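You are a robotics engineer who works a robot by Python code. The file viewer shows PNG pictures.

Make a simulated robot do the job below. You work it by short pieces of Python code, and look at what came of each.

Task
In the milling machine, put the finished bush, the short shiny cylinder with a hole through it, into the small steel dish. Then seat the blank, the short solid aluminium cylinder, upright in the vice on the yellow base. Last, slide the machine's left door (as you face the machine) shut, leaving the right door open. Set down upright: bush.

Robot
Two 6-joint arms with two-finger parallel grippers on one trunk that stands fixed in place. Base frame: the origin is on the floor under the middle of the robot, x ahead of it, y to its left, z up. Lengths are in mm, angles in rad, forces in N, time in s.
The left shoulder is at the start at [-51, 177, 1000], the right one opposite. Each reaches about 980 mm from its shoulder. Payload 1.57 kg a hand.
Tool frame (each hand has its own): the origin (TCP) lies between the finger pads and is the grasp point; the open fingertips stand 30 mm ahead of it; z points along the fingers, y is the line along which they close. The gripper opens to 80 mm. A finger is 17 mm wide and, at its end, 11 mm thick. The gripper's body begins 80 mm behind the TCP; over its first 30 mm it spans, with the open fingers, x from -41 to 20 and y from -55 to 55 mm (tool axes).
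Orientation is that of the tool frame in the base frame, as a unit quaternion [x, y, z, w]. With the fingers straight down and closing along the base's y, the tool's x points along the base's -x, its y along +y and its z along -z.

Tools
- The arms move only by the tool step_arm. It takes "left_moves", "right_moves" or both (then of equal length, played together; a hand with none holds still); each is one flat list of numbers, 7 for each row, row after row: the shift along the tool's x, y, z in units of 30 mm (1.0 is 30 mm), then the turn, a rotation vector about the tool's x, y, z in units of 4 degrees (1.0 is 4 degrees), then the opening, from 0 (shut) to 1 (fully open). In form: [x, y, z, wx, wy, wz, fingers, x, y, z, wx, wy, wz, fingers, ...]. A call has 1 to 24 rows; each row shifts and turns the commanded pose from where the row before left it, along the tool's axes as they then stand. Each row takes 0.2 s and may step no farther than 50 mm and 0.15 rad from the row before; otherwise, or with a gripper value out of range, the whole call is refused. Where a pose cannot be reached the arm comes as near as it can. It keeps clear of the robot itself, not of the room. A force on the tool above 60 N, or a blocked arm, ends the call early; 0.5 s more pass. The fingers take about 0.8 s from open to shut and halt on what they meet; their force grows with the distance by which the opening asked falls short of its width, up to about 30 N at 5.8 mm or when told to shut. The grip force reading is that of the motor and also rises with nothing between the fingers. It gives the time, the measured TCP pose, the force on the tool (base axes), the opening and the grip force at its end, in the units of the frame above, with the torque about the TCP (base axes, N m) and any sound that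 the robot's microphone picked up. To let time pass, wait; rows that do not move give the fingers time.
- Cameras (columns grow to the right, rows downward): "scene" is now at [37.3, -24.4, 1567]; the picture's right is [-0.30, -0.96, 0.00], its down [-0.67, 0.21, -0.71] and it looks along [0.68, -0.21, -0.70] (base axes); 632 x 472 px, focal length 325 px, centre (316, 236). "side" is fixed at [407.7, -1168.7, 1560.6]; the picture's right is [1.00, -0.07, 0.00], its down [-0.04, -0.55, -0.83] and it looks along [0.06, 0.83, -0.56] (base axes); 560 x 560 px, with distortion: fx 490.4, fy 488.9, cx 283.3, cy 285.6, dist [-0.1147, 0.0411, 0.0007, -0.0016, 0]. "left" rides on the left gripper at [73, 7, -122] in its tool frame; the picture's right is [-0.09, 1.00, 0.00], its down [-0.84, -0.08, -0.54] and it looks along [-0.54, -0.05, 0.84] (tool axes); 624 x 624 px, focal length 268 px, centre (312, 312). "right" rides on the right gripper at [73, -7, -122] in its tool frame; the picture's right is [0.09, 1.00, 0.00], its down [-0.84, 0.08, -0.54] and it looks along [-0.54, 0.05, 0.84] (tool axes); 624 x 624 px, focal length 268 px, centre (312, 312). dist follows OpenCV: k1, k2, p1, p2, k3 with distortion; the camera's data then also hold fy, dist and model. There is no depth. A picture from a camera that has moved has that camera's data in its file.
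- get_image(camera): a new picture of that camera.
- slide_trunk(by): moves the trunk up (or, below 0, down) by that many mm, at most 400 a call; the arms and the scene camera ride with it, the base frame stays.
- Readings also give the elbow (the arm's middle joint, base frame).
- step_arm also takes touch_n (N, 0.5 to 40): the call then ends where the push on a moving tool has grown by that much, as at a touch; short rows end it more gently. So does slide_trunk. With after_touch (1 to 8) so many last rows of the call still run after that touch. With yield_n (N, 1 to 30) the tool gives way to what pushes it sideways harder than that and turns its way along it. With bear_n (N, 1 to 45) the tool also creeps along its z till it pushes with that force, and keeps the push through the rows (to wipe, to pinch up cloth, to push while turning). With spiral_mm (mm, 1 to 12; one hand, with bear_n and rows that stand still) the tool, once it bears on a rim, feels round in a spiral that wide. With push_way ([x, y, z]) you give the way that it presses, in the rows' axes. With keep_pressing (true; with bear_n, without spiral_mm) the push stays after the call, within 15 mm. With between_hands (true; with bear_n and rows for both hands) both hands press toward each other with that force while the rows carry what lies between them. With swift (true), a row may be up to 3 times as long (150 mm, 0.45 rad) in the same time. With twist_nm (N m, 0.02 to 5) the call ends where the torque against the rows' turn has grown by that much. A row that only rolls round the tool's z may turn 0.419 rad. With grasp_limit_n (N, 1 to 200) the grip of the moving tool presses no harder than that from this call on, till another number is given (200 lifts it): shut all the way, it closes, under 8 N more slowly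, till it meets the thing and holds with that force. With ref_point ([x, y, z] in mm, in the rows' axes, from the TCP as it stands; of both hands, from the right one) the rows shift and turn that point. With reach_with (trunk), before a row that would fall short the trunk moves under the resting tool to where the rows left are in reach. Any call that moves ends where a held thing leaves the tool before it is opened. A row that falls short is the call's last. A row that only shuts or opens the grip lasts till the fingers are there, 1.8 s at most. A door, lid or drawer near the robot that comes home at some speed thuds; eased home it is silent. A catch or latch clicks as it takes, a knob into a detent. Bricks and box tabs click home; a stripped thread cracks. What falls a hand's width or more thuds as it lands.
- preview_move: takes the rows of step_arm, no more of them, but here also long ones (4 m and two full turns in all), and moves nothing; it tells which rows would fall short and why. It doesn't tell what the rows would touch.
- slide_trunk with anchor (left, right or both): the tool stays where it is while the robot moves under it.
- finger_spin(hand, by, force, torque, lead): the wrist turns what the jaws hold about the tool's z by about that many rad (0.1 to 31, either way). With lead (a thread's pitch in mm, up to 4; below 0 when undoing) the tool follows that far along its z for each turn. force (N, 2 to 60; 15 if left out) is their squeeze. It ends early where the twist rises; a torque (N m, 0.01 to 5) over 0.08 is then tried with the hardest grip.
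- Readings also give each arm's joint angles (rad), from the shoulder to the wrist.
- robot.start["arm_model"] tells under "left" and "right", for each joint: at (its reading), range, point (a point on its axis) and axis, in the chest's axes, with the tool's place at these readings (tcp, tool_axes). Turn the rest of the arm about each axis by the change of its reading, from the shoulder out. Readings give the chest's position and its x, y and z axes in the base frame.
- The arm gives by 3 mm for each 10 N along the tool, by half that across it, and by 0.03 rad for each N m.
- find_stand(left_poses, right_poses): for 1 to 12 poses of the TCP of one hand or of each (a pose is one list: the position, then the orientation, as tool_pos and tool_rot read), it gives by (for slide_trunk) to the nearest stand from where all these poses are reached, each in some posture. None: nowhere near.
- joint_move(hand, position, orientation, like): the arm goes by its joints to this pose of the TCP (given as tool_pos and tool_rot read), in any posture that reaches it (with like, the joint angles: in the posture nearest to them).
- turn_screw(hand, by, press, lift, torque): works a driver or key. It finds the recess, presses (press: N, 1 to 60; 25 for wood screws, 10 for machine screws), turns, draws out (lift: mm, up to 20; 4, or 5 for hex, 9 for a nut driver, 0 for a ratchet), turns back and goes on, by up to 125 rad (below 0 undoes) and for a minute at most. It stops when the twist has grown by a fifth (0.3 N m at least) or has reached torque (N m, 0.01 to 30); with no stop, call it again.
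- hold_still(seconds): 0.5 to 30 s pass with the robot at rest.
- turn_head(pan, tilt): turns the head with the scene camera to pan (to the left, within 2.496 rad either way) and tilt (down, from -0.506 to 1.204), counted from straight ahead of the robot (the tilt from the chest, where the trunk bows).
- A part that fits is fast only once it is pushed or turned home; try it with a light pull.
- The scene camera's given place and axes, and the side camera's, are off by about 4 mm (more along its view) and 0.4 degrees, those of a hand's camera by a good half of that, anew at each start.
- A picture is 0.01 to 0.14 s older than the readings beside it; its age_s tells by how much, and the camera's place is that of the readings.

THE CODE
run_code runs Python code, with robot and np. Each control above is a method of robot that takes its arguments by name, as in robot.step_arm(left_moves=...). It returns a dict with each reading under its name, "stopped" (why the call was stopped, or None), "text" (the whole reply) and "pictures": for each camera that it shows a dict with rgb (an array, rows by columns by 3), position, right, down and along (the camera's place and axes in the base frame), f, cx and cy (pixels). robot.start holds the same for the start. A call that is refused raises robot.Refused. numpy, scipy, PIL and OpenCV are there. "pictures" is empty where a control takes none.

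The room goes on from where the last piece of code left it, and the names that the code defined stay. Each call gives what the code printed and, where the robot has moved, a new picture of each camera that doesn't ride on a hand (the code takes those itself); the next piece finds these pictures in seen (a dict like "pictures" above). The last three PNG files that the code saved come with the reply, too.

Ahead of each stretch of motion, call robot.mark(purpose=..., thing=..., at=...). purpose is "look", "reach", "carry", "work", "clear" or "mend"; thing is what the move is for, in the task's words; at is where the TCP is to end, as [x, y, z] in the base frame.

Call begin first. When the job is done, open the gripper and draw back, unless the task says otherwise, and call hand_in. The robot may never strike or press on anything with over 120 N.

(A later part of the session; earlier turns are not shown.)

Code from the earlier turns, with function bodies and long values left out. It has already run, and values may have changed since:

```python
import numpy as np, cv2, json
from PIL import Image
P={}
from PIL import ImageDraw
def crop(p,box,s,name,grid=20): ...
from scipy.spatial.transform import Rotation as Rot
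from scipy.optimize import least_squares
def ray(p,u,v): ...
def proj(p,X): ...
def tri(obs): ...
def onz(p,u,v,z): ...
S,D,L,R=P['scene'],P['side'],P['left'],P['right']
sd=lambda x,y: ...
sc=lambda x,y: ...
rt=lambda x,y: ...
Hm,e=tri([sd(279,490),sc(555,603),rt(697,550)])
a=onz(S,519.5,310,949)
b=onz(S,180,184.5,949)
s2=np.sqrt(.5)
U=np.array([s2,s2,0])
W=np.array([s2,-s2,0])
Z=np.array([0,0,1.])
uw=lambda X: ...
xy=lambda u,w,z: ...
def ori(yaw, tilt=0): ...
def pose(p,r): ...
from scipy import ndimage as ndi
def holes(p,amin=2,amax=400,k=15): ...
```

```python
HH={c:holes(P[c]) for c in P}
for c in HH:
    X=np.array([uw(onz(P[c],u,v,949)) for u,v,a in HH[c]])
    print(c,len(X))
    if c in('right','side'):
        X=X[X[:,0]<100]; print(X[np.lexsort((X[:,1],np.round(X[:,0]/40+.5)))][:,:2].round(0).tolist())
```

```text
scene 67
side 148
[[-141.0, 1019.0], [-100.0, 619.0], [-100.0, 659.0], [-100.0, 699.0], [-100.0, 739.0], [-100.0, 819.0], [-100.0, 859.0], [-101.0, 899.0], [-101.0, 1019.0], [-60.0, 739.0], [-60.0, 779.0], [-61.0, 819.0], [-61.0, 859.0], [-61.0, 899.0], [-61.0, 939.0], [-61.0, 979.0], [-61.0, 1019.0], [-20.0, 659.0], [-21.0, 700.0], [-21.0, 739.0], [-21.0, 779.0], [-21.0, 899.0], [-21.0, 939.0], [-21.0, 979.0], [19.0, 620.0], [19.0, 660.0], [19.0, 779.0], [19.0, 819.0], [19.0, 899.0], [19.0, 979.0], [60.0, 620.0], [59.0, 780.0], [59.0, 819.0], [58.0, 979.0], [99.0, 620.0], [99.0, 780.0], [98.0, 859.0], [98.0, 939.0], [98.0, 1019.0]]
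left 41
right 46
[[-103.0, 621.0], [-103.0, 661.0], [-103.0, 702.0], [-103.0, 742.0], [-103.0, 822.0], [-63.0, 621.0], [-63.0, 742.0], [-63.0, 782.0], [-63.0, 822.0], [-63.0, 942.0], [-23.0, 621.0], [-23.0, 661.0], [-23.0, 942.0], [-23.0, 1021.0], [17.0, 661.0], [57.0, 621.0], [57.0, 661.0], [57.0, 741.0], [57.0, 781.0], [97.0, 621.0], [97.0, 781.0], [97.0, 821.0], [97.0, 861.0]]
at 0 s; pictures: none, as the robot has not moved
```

```python
CAMS=['scene','side','left','right']
CAL={c:np.zeros(6) for c in CAMS}; GR=np.array([-182.,620.5,949.,0.])
def corr(p,c,e=None):
    e=CAL[c] if e is None else e
    M=np.stack([p['right'],p['down'],p['along']],1); uu,_,vv=np.linalg.svd(M); M=uu@vv
    q=dict(p); q['position']=p['position']+M@e[:3]; M2=M@Rot.from_rotvec(e[3:]).as_matrix()
    q['right'],q['down'],q['along']=M2.T; return q
def gridpt(ij,G):
    ij=np.atleast_2d(ij); c,s=np.cos(G[3]),np.sin(G[3]); a=ij[:,0]*40;b=ij[:,1]*40
    u=G[0]+c*a-s*b; w=G[1]+s*a+c*b
    return u[:,None]*U+w[:,None]*W+G[2]*Z
VIEWS=[]
def addview(p,c,k=15,amax=400,hs=None):
    h=holes(p,k=k,amax=amax) if hs is None else hs; q=corr(p,c); o=[]
    for u,v,a in h:
        X=uw(onz(q,u,v,GR[2])); f=(X[:2]-GR[:2])/40; ij=np.round(f)
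        if np.abs(f-ij).max()<0.25 and 2<=ij[0]<=24 and 0<=ij[1]<=10: o.append((u,v,*ij))
    VIEWS.append((p,c,np.array(o))); return len(o)
def bundle(verbose=True):
    global GR
    def res(x):
        r=[]
        for p,c,o in VIEWS:
            i=CAMS.index(c); q=corr(p,c,x[4+6*i:10+6*i])
            r.append(((proj(q,gridpt(o[:,2:],x[:4]))-o[:,:2])/0.3).ravel())
        r=[np.sign(v)*np.sqrt(2*(np.sqrt(1+v*v)-1)) for v in r]
        for i,c in enumerate(CAMS):
            k=1 if i<2 else .55
            r.append(x[4+6*i:10+6*i]/(k*np.array([2.5,2.5,4,.0045,.0045,.0045])))
        return np.concatenate(r)
    x0=np.concatenate([GR]+[CAL[c] for c in CAMS])
    s=least_squares(res,x0,x_scale=np.array([1,1,1,.002]+[1,1,1,.002,.002,.002]*4))
    GR=s.x[:4]
    for i,c in enumerate(CAMS): CAL[c]=s.x[4+6*i:10+6*i]
    sg=np.sqrt(np.diag(np.linalg.inv(s.jac.T@s.jac)))
    if verbose:
        print('grid',GR,sg[:4])
        for c in CAMS: print(c,CAL[c][:3],np.degrees(CAL[c][3:]))
        for p,c,o in VIEWS:
            d=proj(corr(p,c),gridpt(o[:,2:],GR))-o[:,:2]; print(c,len(o),np.median(np.linalg.norm(d,axis=-1)).round(2),end='; ')
        print()
for c in CAMS: addview(P[c],c)
bundle()
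S,D,L,R=[corr(P[c],c) for c in CAMS]
# average several frames for less grain
def avg(c,n=6):
    ps=[robot.get_image(camera=c)['pictures'][c] for _ in range(n)]
    p=dict(ps[-1]); p['rgb']=np.mean([q['rgb'] for q in ps],0).round().astype(np.uint8); return p
PA={c:avg(c) for c in ['scene','side','right']}
for c in PA: print(c,PA[c]['position'],P[c]['position'])
crop(PA['side'],(345,212,435,272),14,'a.png',10)
crop(PA['scene'],(288,158,360,218),14,'b.png',10)
ims=[Image.fromarray(PA[c]['rgb']).crop((u-15,v-15,u+15,v+15)).resize((420,420),Image.BICUBIC) for c,u,v in [('side',321,321),('scene',402,241),('right',284,301),('side',350,403),('scene',471,220),('right',168,300)]]
M=Image.new('RGB',(1260,840))
for i,im in enumerate(ims): M.paste(im,(i%3*420,i//3*420))
M.save('c.png')
```

```text
grid [-179.838  619.929  949.24     0.001] [1.076 1.019 1.253 0.001]
scene [-1.135  0.891  4.937] [ 0.182  0.036 -0.189]
side [-1.251 -0.572 -1.934] [-0.006  0.114 -0.132]
left [-1.837  0.736 -0.924] [-0.143  0.022 -0.017]
right [ 1.684 -0.226  0.752] [-0.178  0.117  0.034]
scene 67 0.1; side 147 0.08; left 41 0.12; right 46 0.06; 
scene [  37.3  -24.4 1567. ] [  37.3  -24.4 1567. ]
side [  407.7 -1168.7  1560.6] [  407.7 -1168.7  1560.6]
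right [ 272.8 -385.3 1406. ] [ 272.8 -385.3 1406. ]
at 0 s; pictures: a.png, b.png, c.png
```

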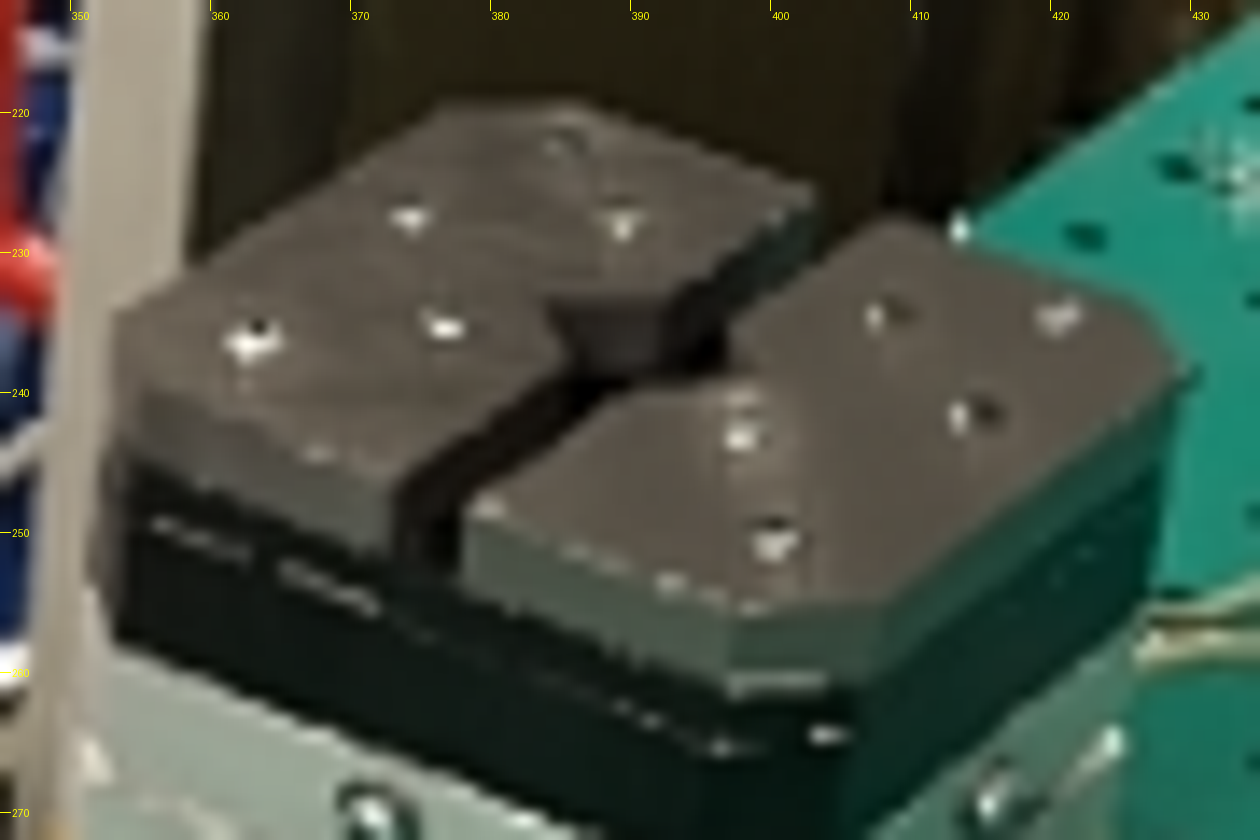

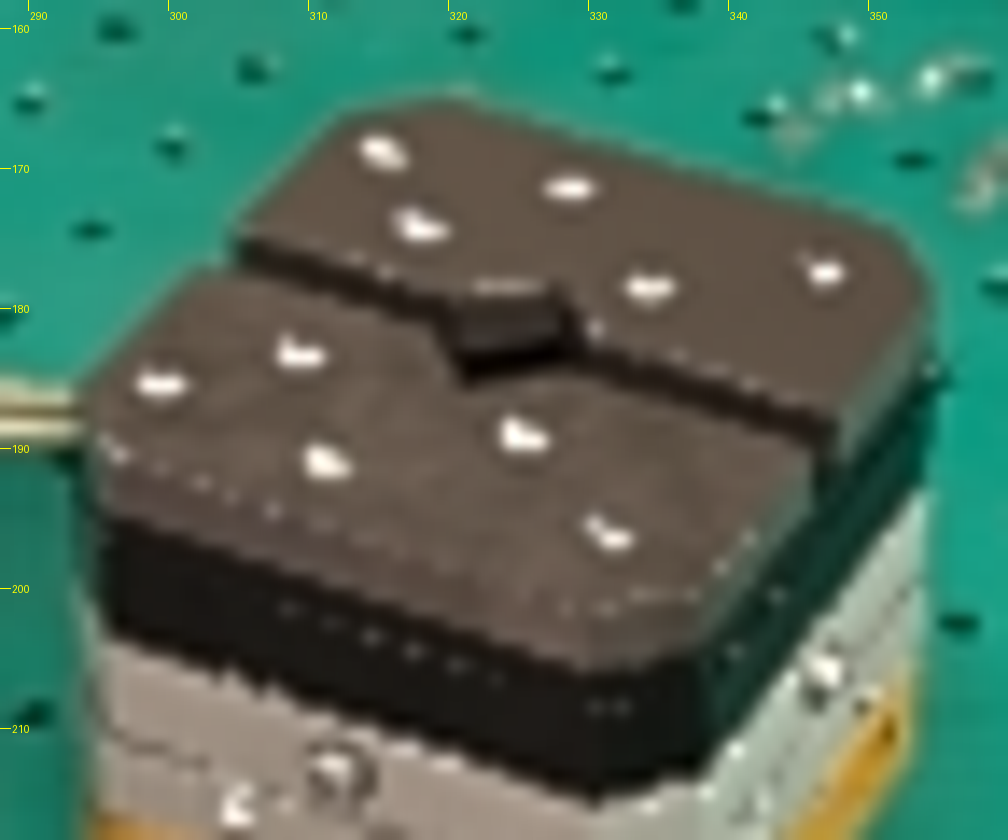

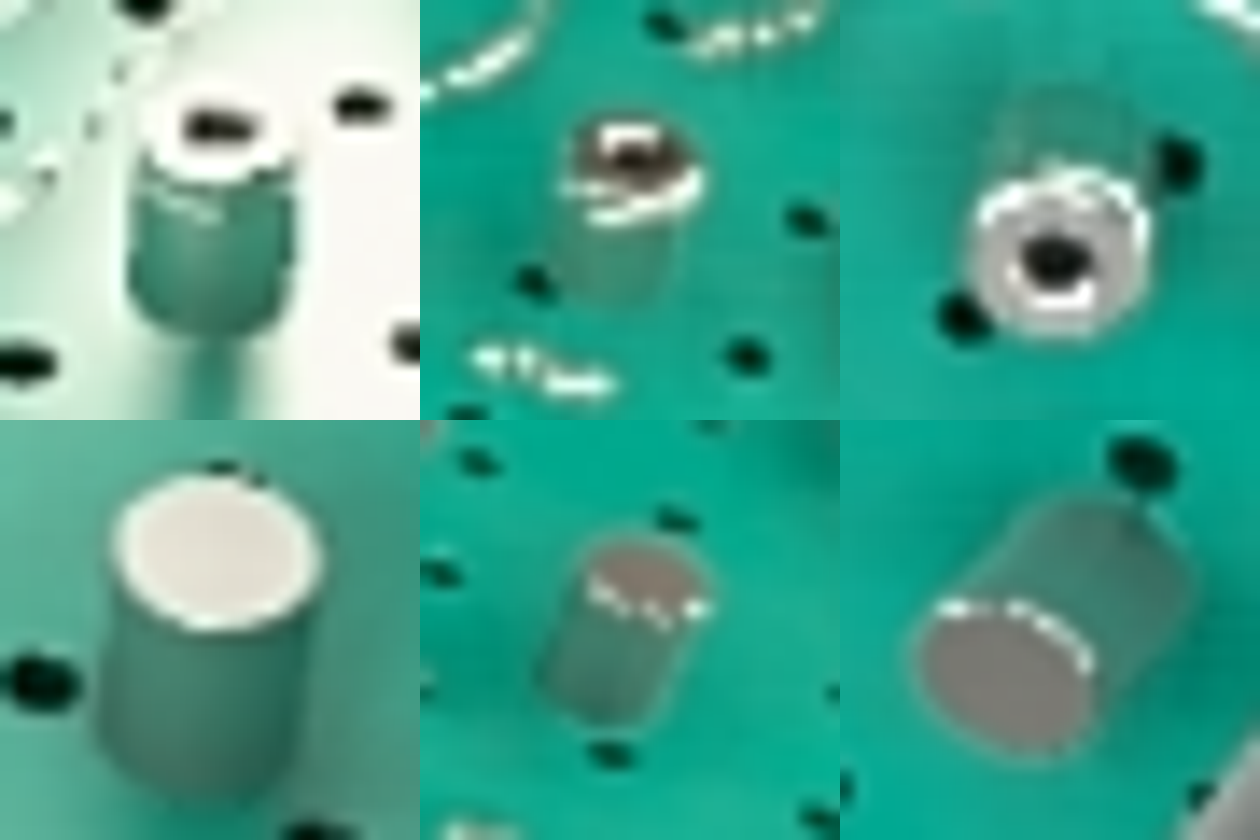

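```python
def mo(p,u,v,x,y): return (p,u-15+(x%420)/14,v-15+(y%420)/14)
bush,e=tri([mo(D,321,321,217,127),mo(S,402,241,632,154),mo(R,284,301,1057,263)]);print('bush',bush,e)
blank,e=tri([mo(D,350,403,216,551),mo(S,471,220,648,578),mo(R,168,300,1005,682)]);print('blank',blank,e)
print('dia blank',(323-110)/14/490*((blank-D['position'])@D['along']),'bush',(297-128)/14/490*((bush-D['position'])@D['along']))
sd=lambda x,y:(D,345+x/14,212+y/14); sc=lambda x,y:(S,288+x/14,158+y/14)
for nm,a,b in [('near apex',(543,300),(466,386)),('far apex',(755,378),(562,285)),('near jaw R',(395,480),(812,472)),('far jaw R',(465,505),(840,427)),('near L',(815,190),(200,265)),('far L',(885,212),(228,235))]:
    X,e=tri([sd(*a),sc(*b)]);print(nm,X,uw(X),e)
for nm,a,b in [('near jaw R bottom',(392,555),(808,520))]:
    X,e=tri([sd(*a),sc(*b)]);print(nm,X,uw(X),e)
sd=lambda x,y:(D,280+x/4,200+y/4); sc=lambda x,y:(S,280+x/5,150+y/5); rt=lambda x,y:(R,50+x/4,250+y/4)
def ortho(p,c,ctr,z,half,s):
    q=corr(p,c); n=int(2*half*s); a=(np.arange(n)+.5)/s-half
    uu,ww=np.meshgrid(ctr[0]-a,ctr[1]-a)
    X=uu.reshape(-1,1)*U+ww.reshape(-1,1)*W+z*Z
    m=(proj(q,X)-.5).reshape(n,n,2).astype(np.float32)
    return cv2.remap(p['rgb'],m[...,0],m[...,1],cv2.INTER_CUBIC)
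def cross(im):
    im=im.copy();h,w=im.shape[:2];im[h//2,::4]=(255,0,0);im[::4,w//2]=(255,0,0);return im
dc=uw(np.array([576,-774,0.]));print(dc)
Image.fromarray(np.hstack([cross(ortho(PA[c],c,dc,964,60,4)) for c in PA])).save('a.png')
vc=uw(np.array([705,-255,0.]));print(vc)
Image.fromarray(np.hstack([cross(ortho(PA[c],c,[320,680],1067,80,3)) for c in PA])).save('b.png')
def circ(c,r,z,n=48):
    t=np.linspace(0,2*np.pi,n); return np.stack([c[0]+r*np.cos(t),c[1]+r*np.sin(t),np.full(n,z)],1)
def overlay(p,c,box,s,curves,col=(255,0,0)):
    im=Image.fromarray(p['rgb']).crop(box); im=im.resize((im.width*s,im.height*s),Image.BICUBIC); d=ImageDraw.Draw(im); q=corr(p,c)
    for cv in curves:
        d.line([tuple(x) for x in (proj(q,cv)-box[:2])*s],fill=col)
    return im
M=Image.new('RGB',(1260,840))
for i,(c,u,v) in enumerate([('side',321,321),('scene',402,241),('right',284,301),('side',350,403),('scene',471,220),('right',168,300)]):
    o=bush if i<3 else blank
    M.paste(overlay(PA[c],c,(u-15,v-15,u+15,v+15),14,[circ(o,12,o[2]),circ(o,12,GR[2])]),(i%3*420,i//3*420))
M.save('c.png')
```

```text
bush [ 537.496 -409.568  978.927] [0.2, 0.5, 0.3]
blank [ 554.328 -630.798  979.436] [0.1, 0.3, 0.2]
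dia blank 24.21429254921354 bush 23.711929242257657
near apex [ 693.676 -241.156 1066.867] [ 319.98   661.026 1066.867] [0.0, 0.0]
far apex [ 719.965 -268.565 1066.734] [ 319.188  698.996 1066.734] [0.3, 0.3]
near jaw R [ 656.812 -294.66  1064.13 ] [ 256.08   672.792 1064.13 ] [1.8, 1.8]
far jaw R [ 665.691 -303.735 1065.234] [ 255.942  685.488 1065.234] [1.1, 1.1]
near L [ 747.518 -204.943 1066.005] [ 383.659  673.491 1066.005] [0.4, 0.4]
far L [ 756.72  -212.954 1065.621] [ 384.501  685.663 1065.621] [0.7, 0.7]
near jaw R bottom [ 657.759 -295.281 1051.911] [ 256.31   673.901 1051.911] [1.4, 1.4]
[-140.007  954.594    0.   ]
[318.198 678.823   0.   ]
at 0 s; pictures: a.png, b.png, c.png
```

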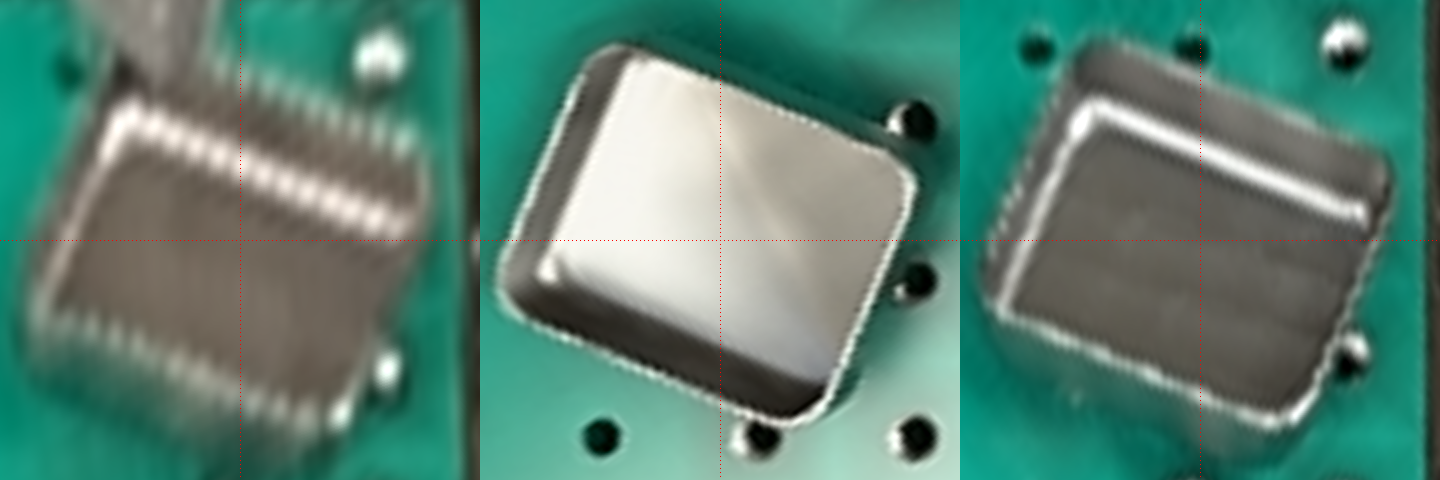

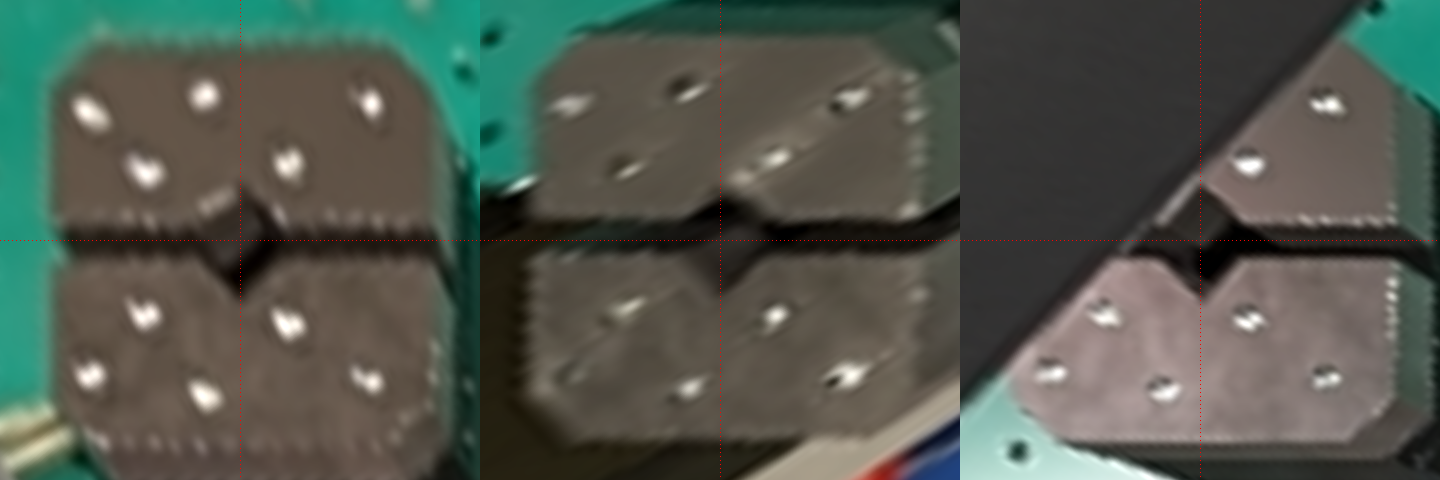

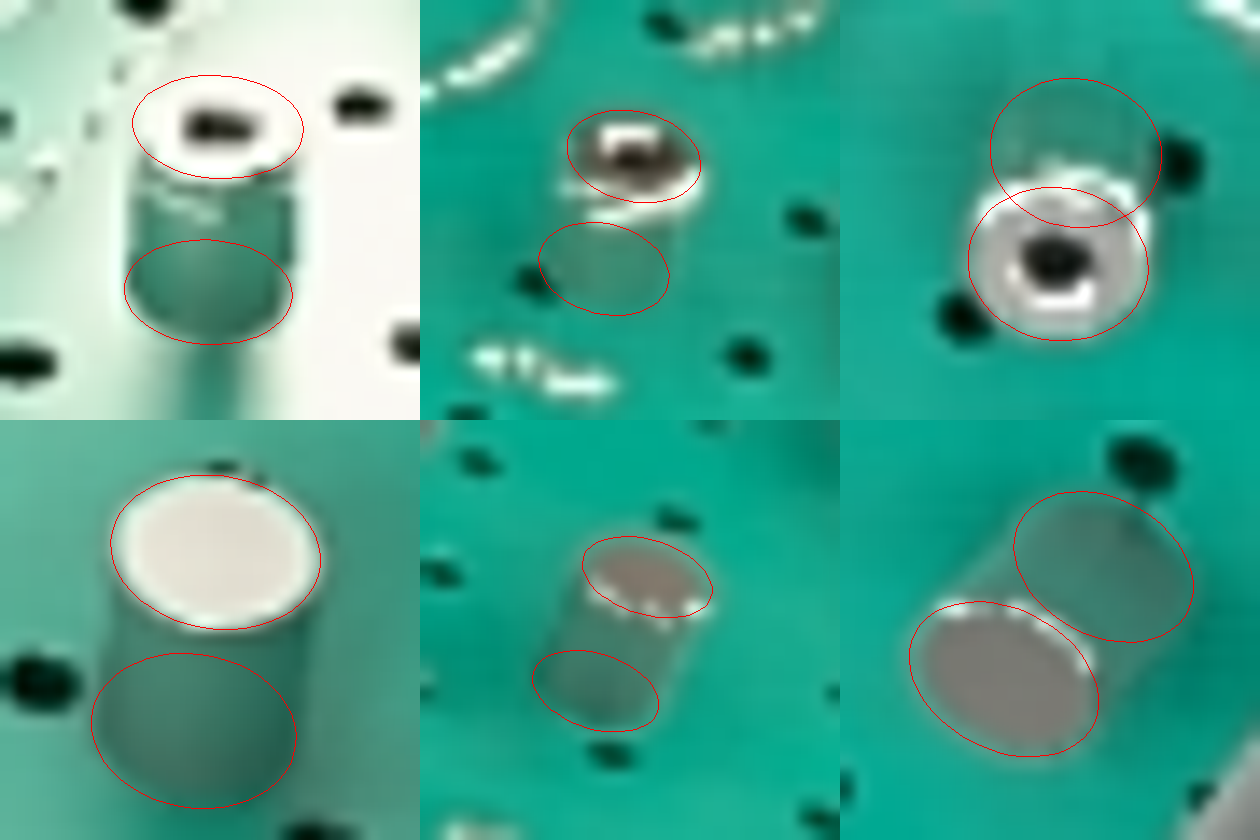

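```python
dish=xy(-136.7,956.3,950.5); vice=xy(319.8,680,1066.8); print(dish,vice)
def hd(yaw): a=np.radians(yaw); return np.array([np.cos(a),np.sin(a),0])
def tcp_for(pt,r,ahead=20): return np.array(pt)-r.apply([0,0,ahead])
for nm,p,yaw in [('bush',bush-[0,0,12],-22),('dish',dish+[0,0,18],-43.5),('dishup',dish+[0,0,70],-43.5),('blank',blank-[0,0,6],-37),('vice',vice+[0,0,10],-6),('viceup',vice+[0,0,60],-6)]:
    print(nm,[(t,robot.find_stand(right_poses=[pose(tcp_for(p,ori(yaw,t)),ori(yaw,t))])['by']) for t in (10,15,20,25,30,35,40,45,50)])
for u in (716,600,450,300,200,150,100):
  for yaw in (-45,-20,0):
    print(u,yaw,[(t,robot.find_stand(left_poses=[pose(tcp_for(xy(u,295,1020),ori(yaw,t),10),ori(yaw,t))])['by']) for t in (30,45,60,75,90)])
```

```text
[ 579.545 -772.868  950.5  ] [ 706.965 -254.7   1066.8  ]
bush [(10, 0.0), (15, 0.0), (20, 0.0), (25, 0.0), (30, 0.0), (35, 0.0), (40, 0.0), (45, 0.0), (50, 0.0)]
dish [(10, None), (15, None), (20, None), (25, None), (30, None), (35, None), (40, None), (45, 0.0), (50, 0.0)]
dishup [(10, None), (15, None), (20, None), (25, None), (30, None), (35, None), (40, None), (45, None), (50, 0.0)]
blank [(10, None), (15, None), (20, 0.0), (25, 0.0), (30, 0.0), (35, 0.0), (40, 0.0), (45, 0.0), (50, 0.0)]
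vice [(10, None), (15, None), (20, None), (25, None), (30, 0.0), (35, 0.0), (40, 0.0), (45, 0.0), (50, 0.0)]
viceup [(10, None), (15, None), (20, None), (25, None), (30, None), (35, 0.0), (40, 0.0), (45, 0.0), (50, 0.0)]
716 -45 [(30, None), (45, 0.0), (60, 0.0), (75, 0.0), (90, 0.0)]
716 -20 [(30, 0.0), (45, 0.0), (60, 0.0), (75, 0.0), (90, 0.0)]
716 0 [(30, 0.0), (45, 0.0), (60, 0.0), (75, 0.0), (90, 0.0)]
600 -45 [(30, 0.0), (45, 0.0), (60, 0.0), (75, 0.0), (90, 0.0)]
600 -20 [(30, 0.0), (45, 0.0), (60, 0.0), (75, 0.0), (90, 0.0)]
600 0 [(30, 0.0), (45, 0.0), (60, 0.0), (75, 0.0), (90, 0.0)]
450 -45 [(30, 0.0), (45, 0.0), (60, 0.0), (75, 0.0), (90, 0.0)]
450 -20 [(30, 0.0), (45, 0.0), (60, 0.0), (75, 0.0), (90, 0.0)]
450 0 [(30, 0.0), (45, 0.0), (60, 0.0), (75, 0.0), (90, 0.0)]
300 -45 [(30, 0.0), (45, 0.0), (60, 0.0), (75, 0.0), (90, 0.0)]
300 -20 [(30, 0.0), (45, 0.0), (60, 0.0), (75, 0.0), (90, 0.0)]
300 0 [(30, 0.0), (45, 0.0), (60, 0.0), (75, 0.0), (90, 0.0)]
200 -45 [(30, 0.0), (45, 0.0), (60, 0.0), (75, 0.0), (90, 0.0)]
200 -20 [(30, 0.0), (45, 0.0), (60, 0.0), (75, 0.0), (90, 0.0)]
200 0 [(30, 0.0), (45, 0.0), (60, 0.0), (75, 0.0), (90, 0.0)]
150 -45 [(30, 0.0), (45, 0.0), (60, 0.0), (75, 0.0), (90, 0.0)]
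150 -20 [(30, 0.0), (45, 0.0), (60, 0.0), (75, 0.0), (90, 0.0)]
150 0 [(30, 0.0), (45, 0.0), (60, 0.0), (75, 0.0), (90, 0.0)]
100 -45 [(30, 0.0), (45, 0.0), (60, 0.0), (75, 0.0), (90, -100.0)]
100 -20 [(30, 0.0), (45, 0.0), (60, 0.0), (75, 0.0), (90, 0.0)]
100 0 [(30, 0.0), (45, 0.0), (60, 0.0), (75, 0.0), (90, -100.0)]
at 0 s; pictures: scene, side
```

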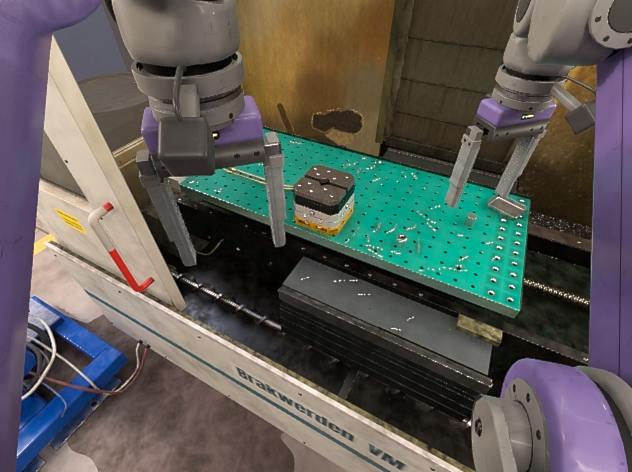

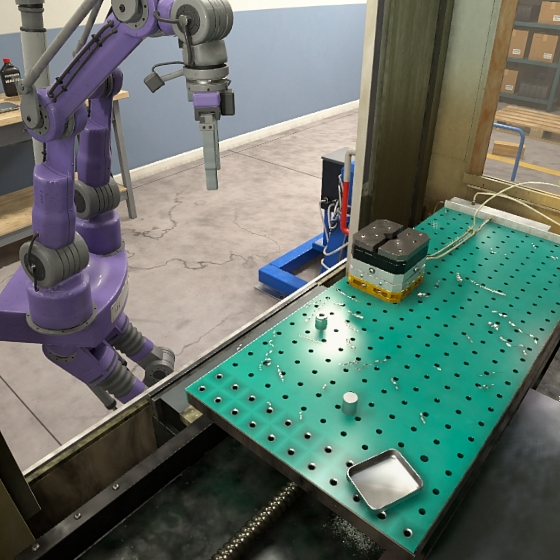

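```python
from scipy.spatial.transform import Slerp
ST=dict(robot.start)
def upd(r,show=True,h='right'):
    for k,v in r.items():
        if k!='pictures': ST[k]=v
    if show:
        print('t',r.get('time'),'stopped',r['stopped'],'| pos',r[h+'_tool_pos'],'rot',r[h+'_tool_rot'],'F',r[h+'_contact_force'],'T',r[h+'_wrist_torque'],'gap',r[h+'_finger_gap'],r[h+'_finger_force'],'q',r[h+'_joint angles'],'chest',r.get('chest position'))
        ex=[l for l in r['text'].split('\n') if not l.startswith(('left_','right_','time','trunk','chest','head'))]
        if ex: print(ex)
    return r
def cur(h): return np.array(ST[h+'_tool_pos'],float),Rot.from_quat(ST[h+'_tool_rot'])
def to_rows(p0,r0,poses):
    rows=[]
    for p,r,g in poses:
        rows+=list(r0.inv().apply(p-p0)/30)+list(np.degrees((r0.inv()*r).as_rotvec())/4)+[float(np.clip(g,0,1))]
        p0,r0=p,r
    return [float(v) for v in rows]
def path(start,wps,v=40,wv=0.11,blend=30,n=None):
    # start, wps: (pos,rot,grip); rounded corners, eased ends
    K=[start]+list(wps)
    ln=[max(np.linalg.norm(b[0]-a[0]),(a[1].inv()*b[1]).magnitude()*v/wv,1e-3) for a,b in zip(K,K[1:])]
    s=np.r_[0,np.cumsum(ln)]; T=s[-1]
    Q=np.array([np.r_[k[0],(K[0][1].inv()*k[1]).as_rotvec(),k[2]] for k in K])
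    f=lambda t:np.stack([np.interp(t,s,Q[:,i]) for i in range(7)],-1)
    if n is None: n=max(2,int(np.ceil(T/v*1.35)))
    tt=np.linspace(0,1,401); vel=np.sin(np.pi/2*np.clip(np.minimum(tt,1-tt)/.3,0,1)); cs=np.cumsum(vel); cs/=cs[-1]
    out=[]
    for i in range(1,n+1):
        t=T*np.interp(i/n,tt,cs); b=min(blend,t,T-t)
        q=f(np.linspace(t-b,t+b,21)).mean(0)
        out.append((q[:3],K[0][1]*Rot.from_rotvec(q[3:6]),q[6]))
    return out
GRIP={'left':1.,'right':1.}
def go(h,wps,preview=False,v=40,wv=.11,blend=30,n=None,extra=(),start=None,**kw):
    p0,r0=cur(h) if start is None else start
    ps=path((p0,r0,GRIP[h]),wps,v,wv,blend,n); ps+=[(ps[-1][0],ps[-1][1],g) for g in extra]
    rows=to_rows(p0,r0,ps)
    if preview: print(len(ps),robot.preview_move(**{h+'_moves':rows})['text']); return
    r=upd(robot.step_arm(**{h+'_moves':rows},**kw),h=h); GRIP[h]=ps[-1][2]
    p,q=cur(h); print(' rows',len(ps),'err',p-ps[-1][0],np.degrees((q*ps[-1][1].inv()).as_rotvec()))
    return r
Rb=ori(-25,52); Rd=ori(-45,52)
gb=tcp_for([bush[0],bush[1],GR[2]+20],Rb,18); gd=tcp_for(dish+[0,0,20],Rd,18)
pre_b=gb-Rb.apply([0,0,40])+[0,0,25]
go('right',[(pre_b,Rb,.62)],preview=True)
p0,r0=cur('right')
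print(robot.preview_move(right_moves=to_rows(p0,r0,[(pre_b,Rb,.6),(gb,Rb,.6),(gb+[0,0,65],Rb,.3),(gd+[0,0,65]-15*hd(-45),Rd,.3),(gd+[0,0,50],Rd,.3),(gd+[0,0,25],Rd,.3),(gd,Rd,.3)]))['text'])
print(ST['right_tool_rot'],gb,gd)
# outline of the left hand's camera, in tool x,z
for x,y in [(288,158),(311,184),(329,168),(310,141),(305,132)]:
    o,d=ray(D,x/2,y/2); X=o+d*(-20-o[1])/d[1]; print(np.array([286.1-X[0],1342.4-X[2]]))
```

```text
13 every row is in reach
every row is in reach
[0.0, 1.0, 0.0, 0.0] [ 524.641 -403.573  980.322] [ 569.515 -762.838  981.582]
[105.9   -13.742]
[84.027 15.3  ]
[62.001 -1.548]
[ 79.503 -31.1  ]
[ 83.795 -40.754]
at 0 s; pictures: scene, side
```

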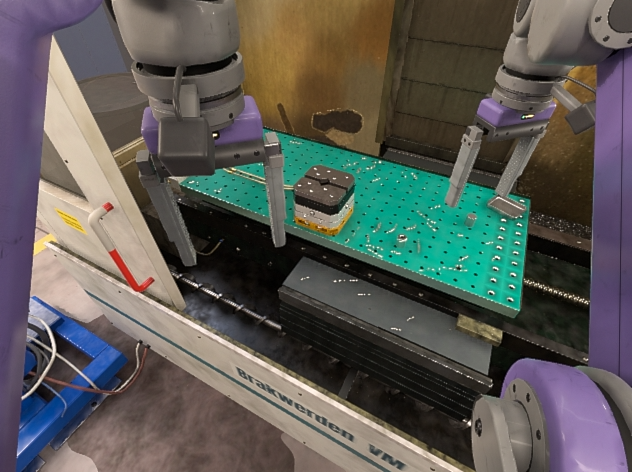

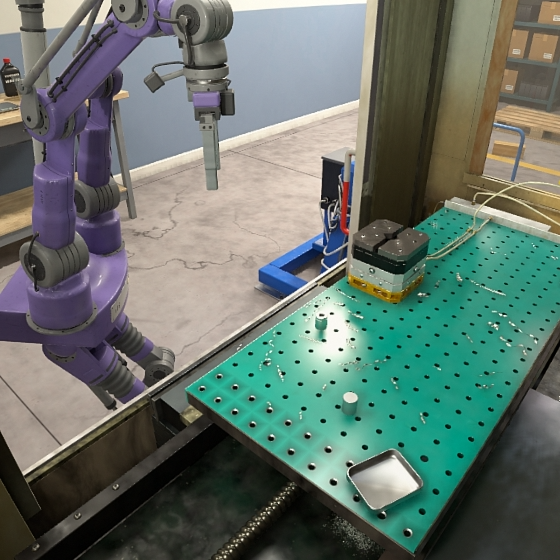

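```python
for x,y in [(288,158),(311,184),(329,168),(310,141),(305,132)]:
    o,d=ray(D,x/2,y/2); X=o+d*(-400-o[1])/d[1]; t=np.array([345.7-X[0],1284.2-X[2]]); print(t,'height over TCP',-t[1]*np.cos(np.radians(52))-t[0]*np.sin(np.radians(52)))
robot.mark(purpose='reach',thing='finished bush',at=[float(v) for v in gb])
go('right',[(pre_b,Rb,.62)])
p1=avg('right',3)
overlay(p1,'right',(0,0,624,624),2,[circ(bush,12,bush[2]),circ(bush,12,GR[2])]).save('a.png')
u,v=proj(corr(p1,'right'),bush-[0,0,15]).astype(int)
overlay(p1,'right',(u-70,v-50,u+70,v+50),8,[circ(bush,12,bush[2]),circ(bush,12,GR[2])]).save('b.png')
```

```text
[  90.762 -140.02 ] height over TCP 14.683974286759536
[  76.117 -120.576] height over TCP 14.253025643669531
[  61.37  -131.856] height over TCP 32.81885134765075
[  73.088 -151.643] height over TCP 35.766109465089265
[  75.961 -158.106] height over TCP 37.48156680634532
t 3.0 stopped None | pos [494.9, -389.5, 1029.7] rot [0.193, 0.877, -0.093, 0.431] F [-0.1, -0.3, 0.0] T [0.01, 0.01, -0.02] gap 50.0 0.0 q [0.367, -0.002, 0.0, 1.986, -0.051, 0.536, 0.127] chest [-81.2, -0.2, 1004.1]
["right joints allow a turn about the tool's z of: [2.793, -3.142]"]
 rows 13 err [-1.174  0.752 -0.249] [ 0.041 -0.353  0.268]
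at 3 s; pictures: scene, side, a.png, b.png
```

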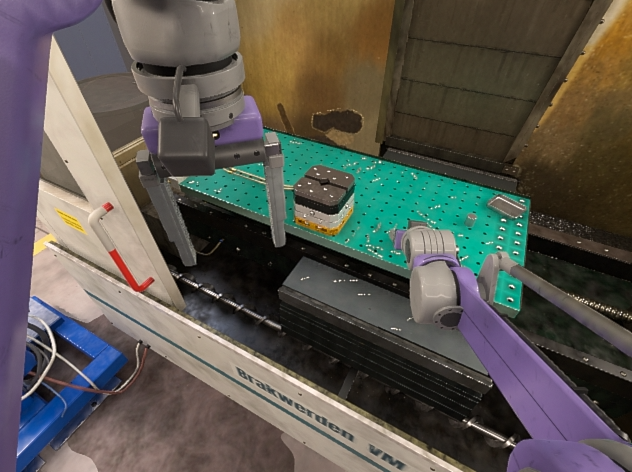

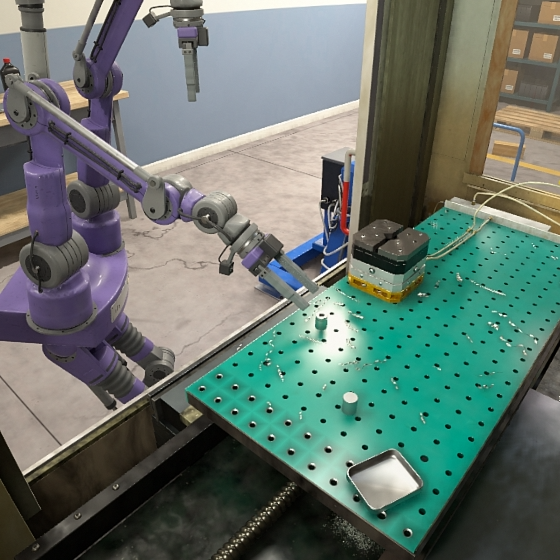

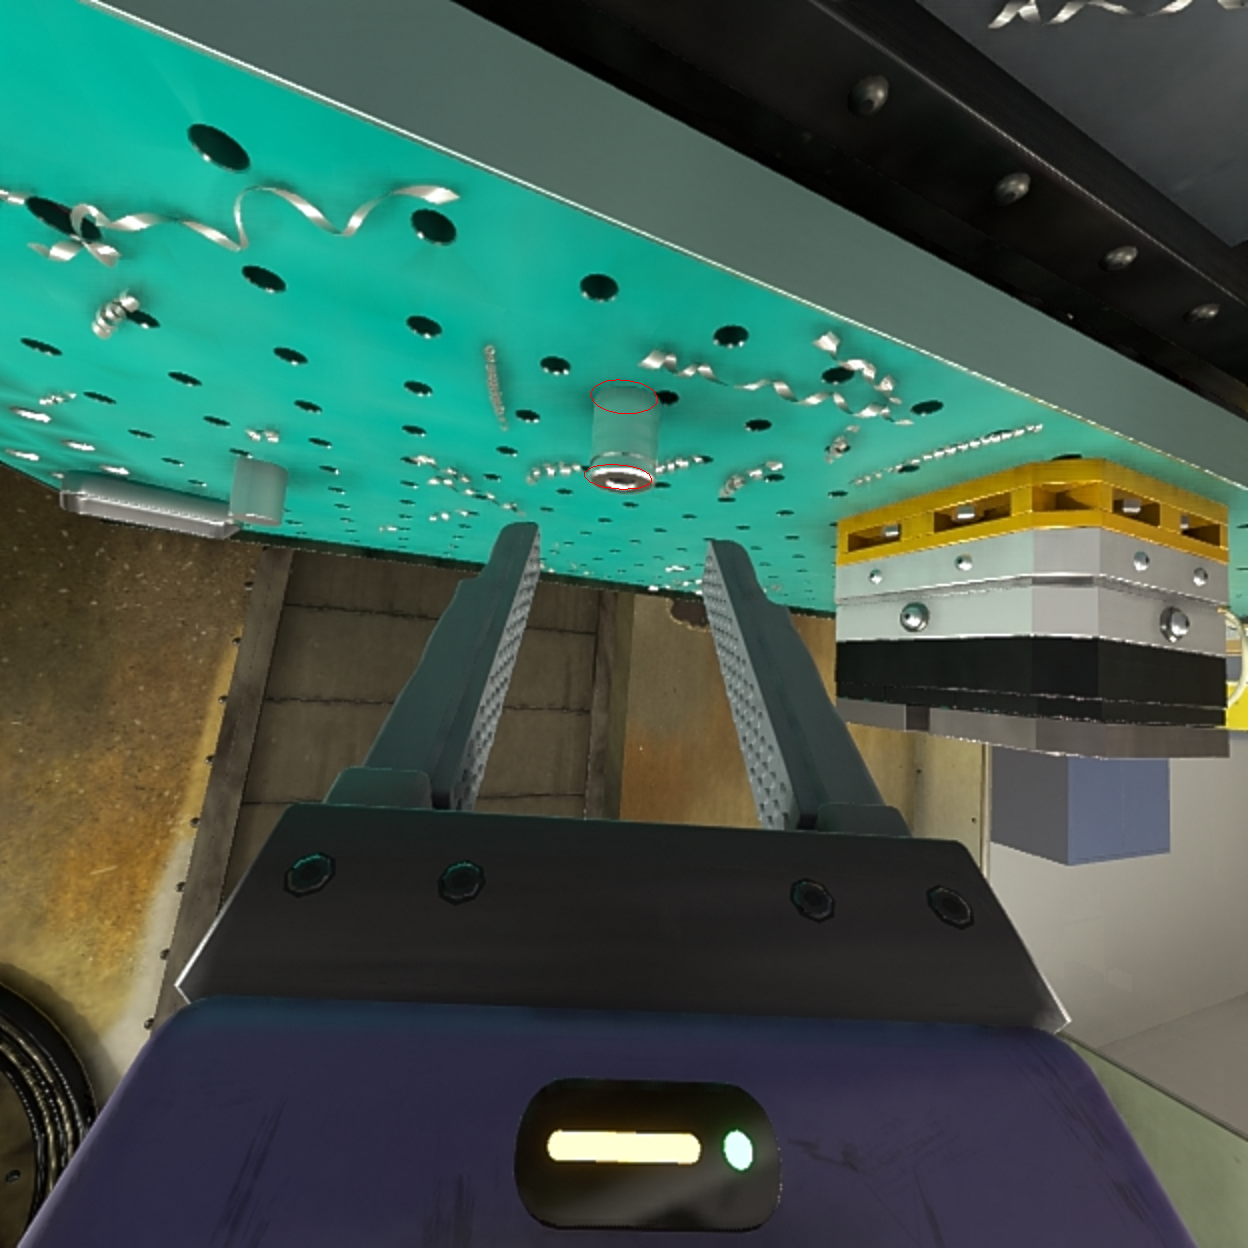

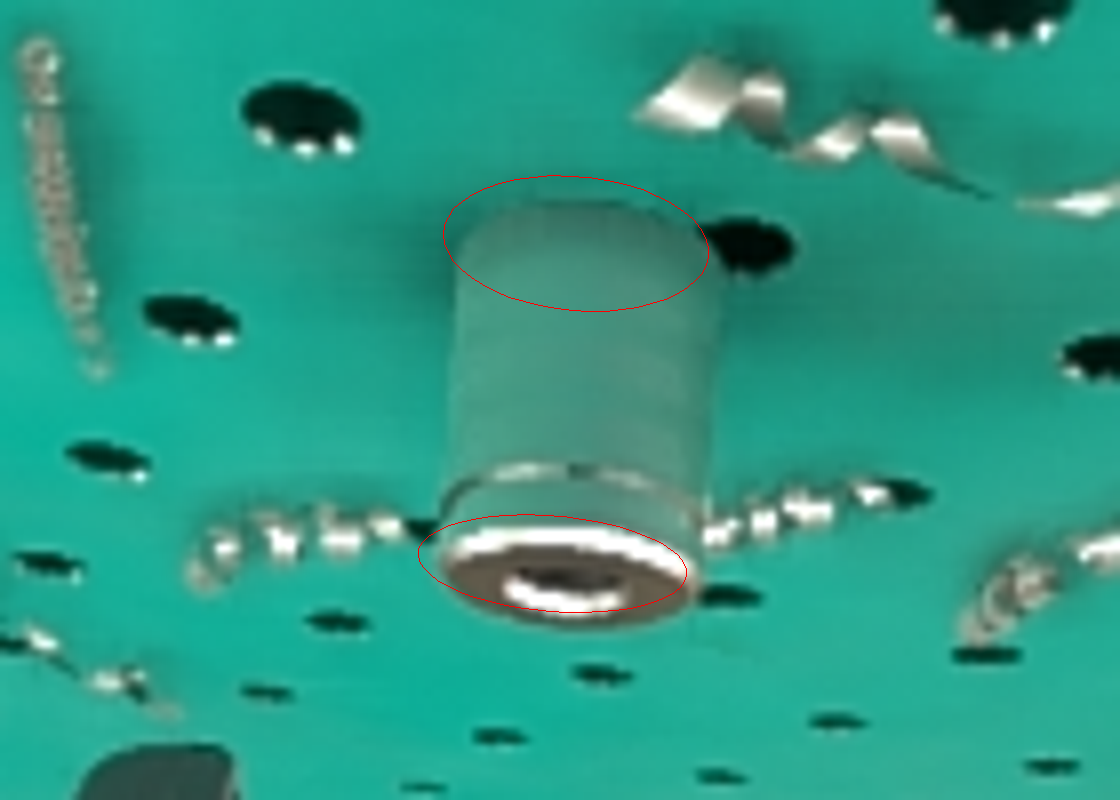

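```python
def holes2(p,c,maxd=420):
    q=corr(p,c); out=[]
    for i in range(2,25):
        for j in range(11):
            X=gridpt([i,j],GR)[0]; dv=X-q['position']
            if dv@q['along']<30 or np.linalg.norm(dv)>maxd or -dv[2]/np.linalg.norm(dv)<0.25: continue
            u,v=proj(q,X)
            if not(12<u<612 and 12<v<612): continue
            ct=uw(X); o=ortho(p,c,ct,GR[2],14,5).astype(float)
            gch=o[...,1]-o[...,0]; b=np.median(gch)
            if b<50: continue
            m=gch<b*.5; lab,n=ndi.label(m)
            best=None
            for k in range(1,n+1):
                yy,xx=np.nonzero(lab==k); a=len(yy)/25
                if a<30 or a>110 or min(yy.min(),xx.min())==0 or max(yy.max(),xx.max())==139: continue
                ev=np.linalg.eigvalsh(np.cov(xx,yy))
                if ev[1]/ev[0]>1.45: continue
                best=((xx.mean()+.5)/5-14,(yy.mean()+.5)/5-14,a)
            if best:
                out.append((*proj(q,xy(ct[0]-best[0],ct[1]-best[1],GR[2])),best[2]))
    return np.array(out)
G0=GR.copy(); OBJ0=dict(bush=bush.copy(),blank=blank.copy(),dish=dish.copy(),vice=vice.copy())
def regrid(X):
    a=uw(X)-G0[:3]; c,s=np.cos(-G0[3]),np.sin(-G0[3]); ij=np.array([c*a[0]-s*a[1],s*a[0]+c*a[1]])/40
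    return gridpt(ij,GR)[0]+[0,0,a[2]]
h=holes2(p1,'right'); print(len(h),h[:,2])
addview(p1,'right',hs=h); bundle()
bush,blank,dish,vice=[regrid(OBJ0[k]) for k in ('bush','blank','dish','vice')]; print(bush,blank,dish,vice)
overlay(p1,'right',(u-70,v-50,u+70,v+50),8,[circ(bush,12,bush[2]),circ(bush,12,GR[2])]).save('b.png')
def fingers(h):
    p,r=cur(h); g=ST[h+'_finger_gap']/2
    return [p+r.apply([[8.5,s*g,-60],[8.5,s*g,30],[-8.5,s*g,30],[-8.5,s*g,-60]]) for s in(1,-1)]+[p+r.apply([[8.5,s*g,30],[8.5,s*(g+11),30]]) for s in (1,-1)]
overlay(p1,'right',(220,240,410,370),7,fingers('right')).save('a.png')
```

```text
18 [55.56 52.28 37.4  72.72 68.76 61.   51.08 70.4  70.52 61.96 53.68 71.12 71.36 59.68 72.6  59.2  53.12 51.32]
grid [-178.93   620.332  951.205   -0.002] [0.757 0.602 0.459 0.001]
scene [-0.736  0.018  3.285] [ 0.195 -0.068 -0.304]
side [ 1.264 -2.606 -2.287] [-0.004 -0.016 -0.224]
left [-1.635  1.189 -2.563] [-0.152  0.084 -0.149]
right [ 0.348 -0.221  0.085] [-0.326  0.323 -0.04 ]
scene 67 0.1; side 147 0.08; left 41 0.14; right 46 0.14; right 18 0.54; 
[ 537.984 -408.576  980.891] [ 555.436 -629.758  981.4  ] [ 581.052 -771.757  952.464] [ 707.018 -253.233 1068.764]
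at 3 s; pictures: b.png, a.png
```

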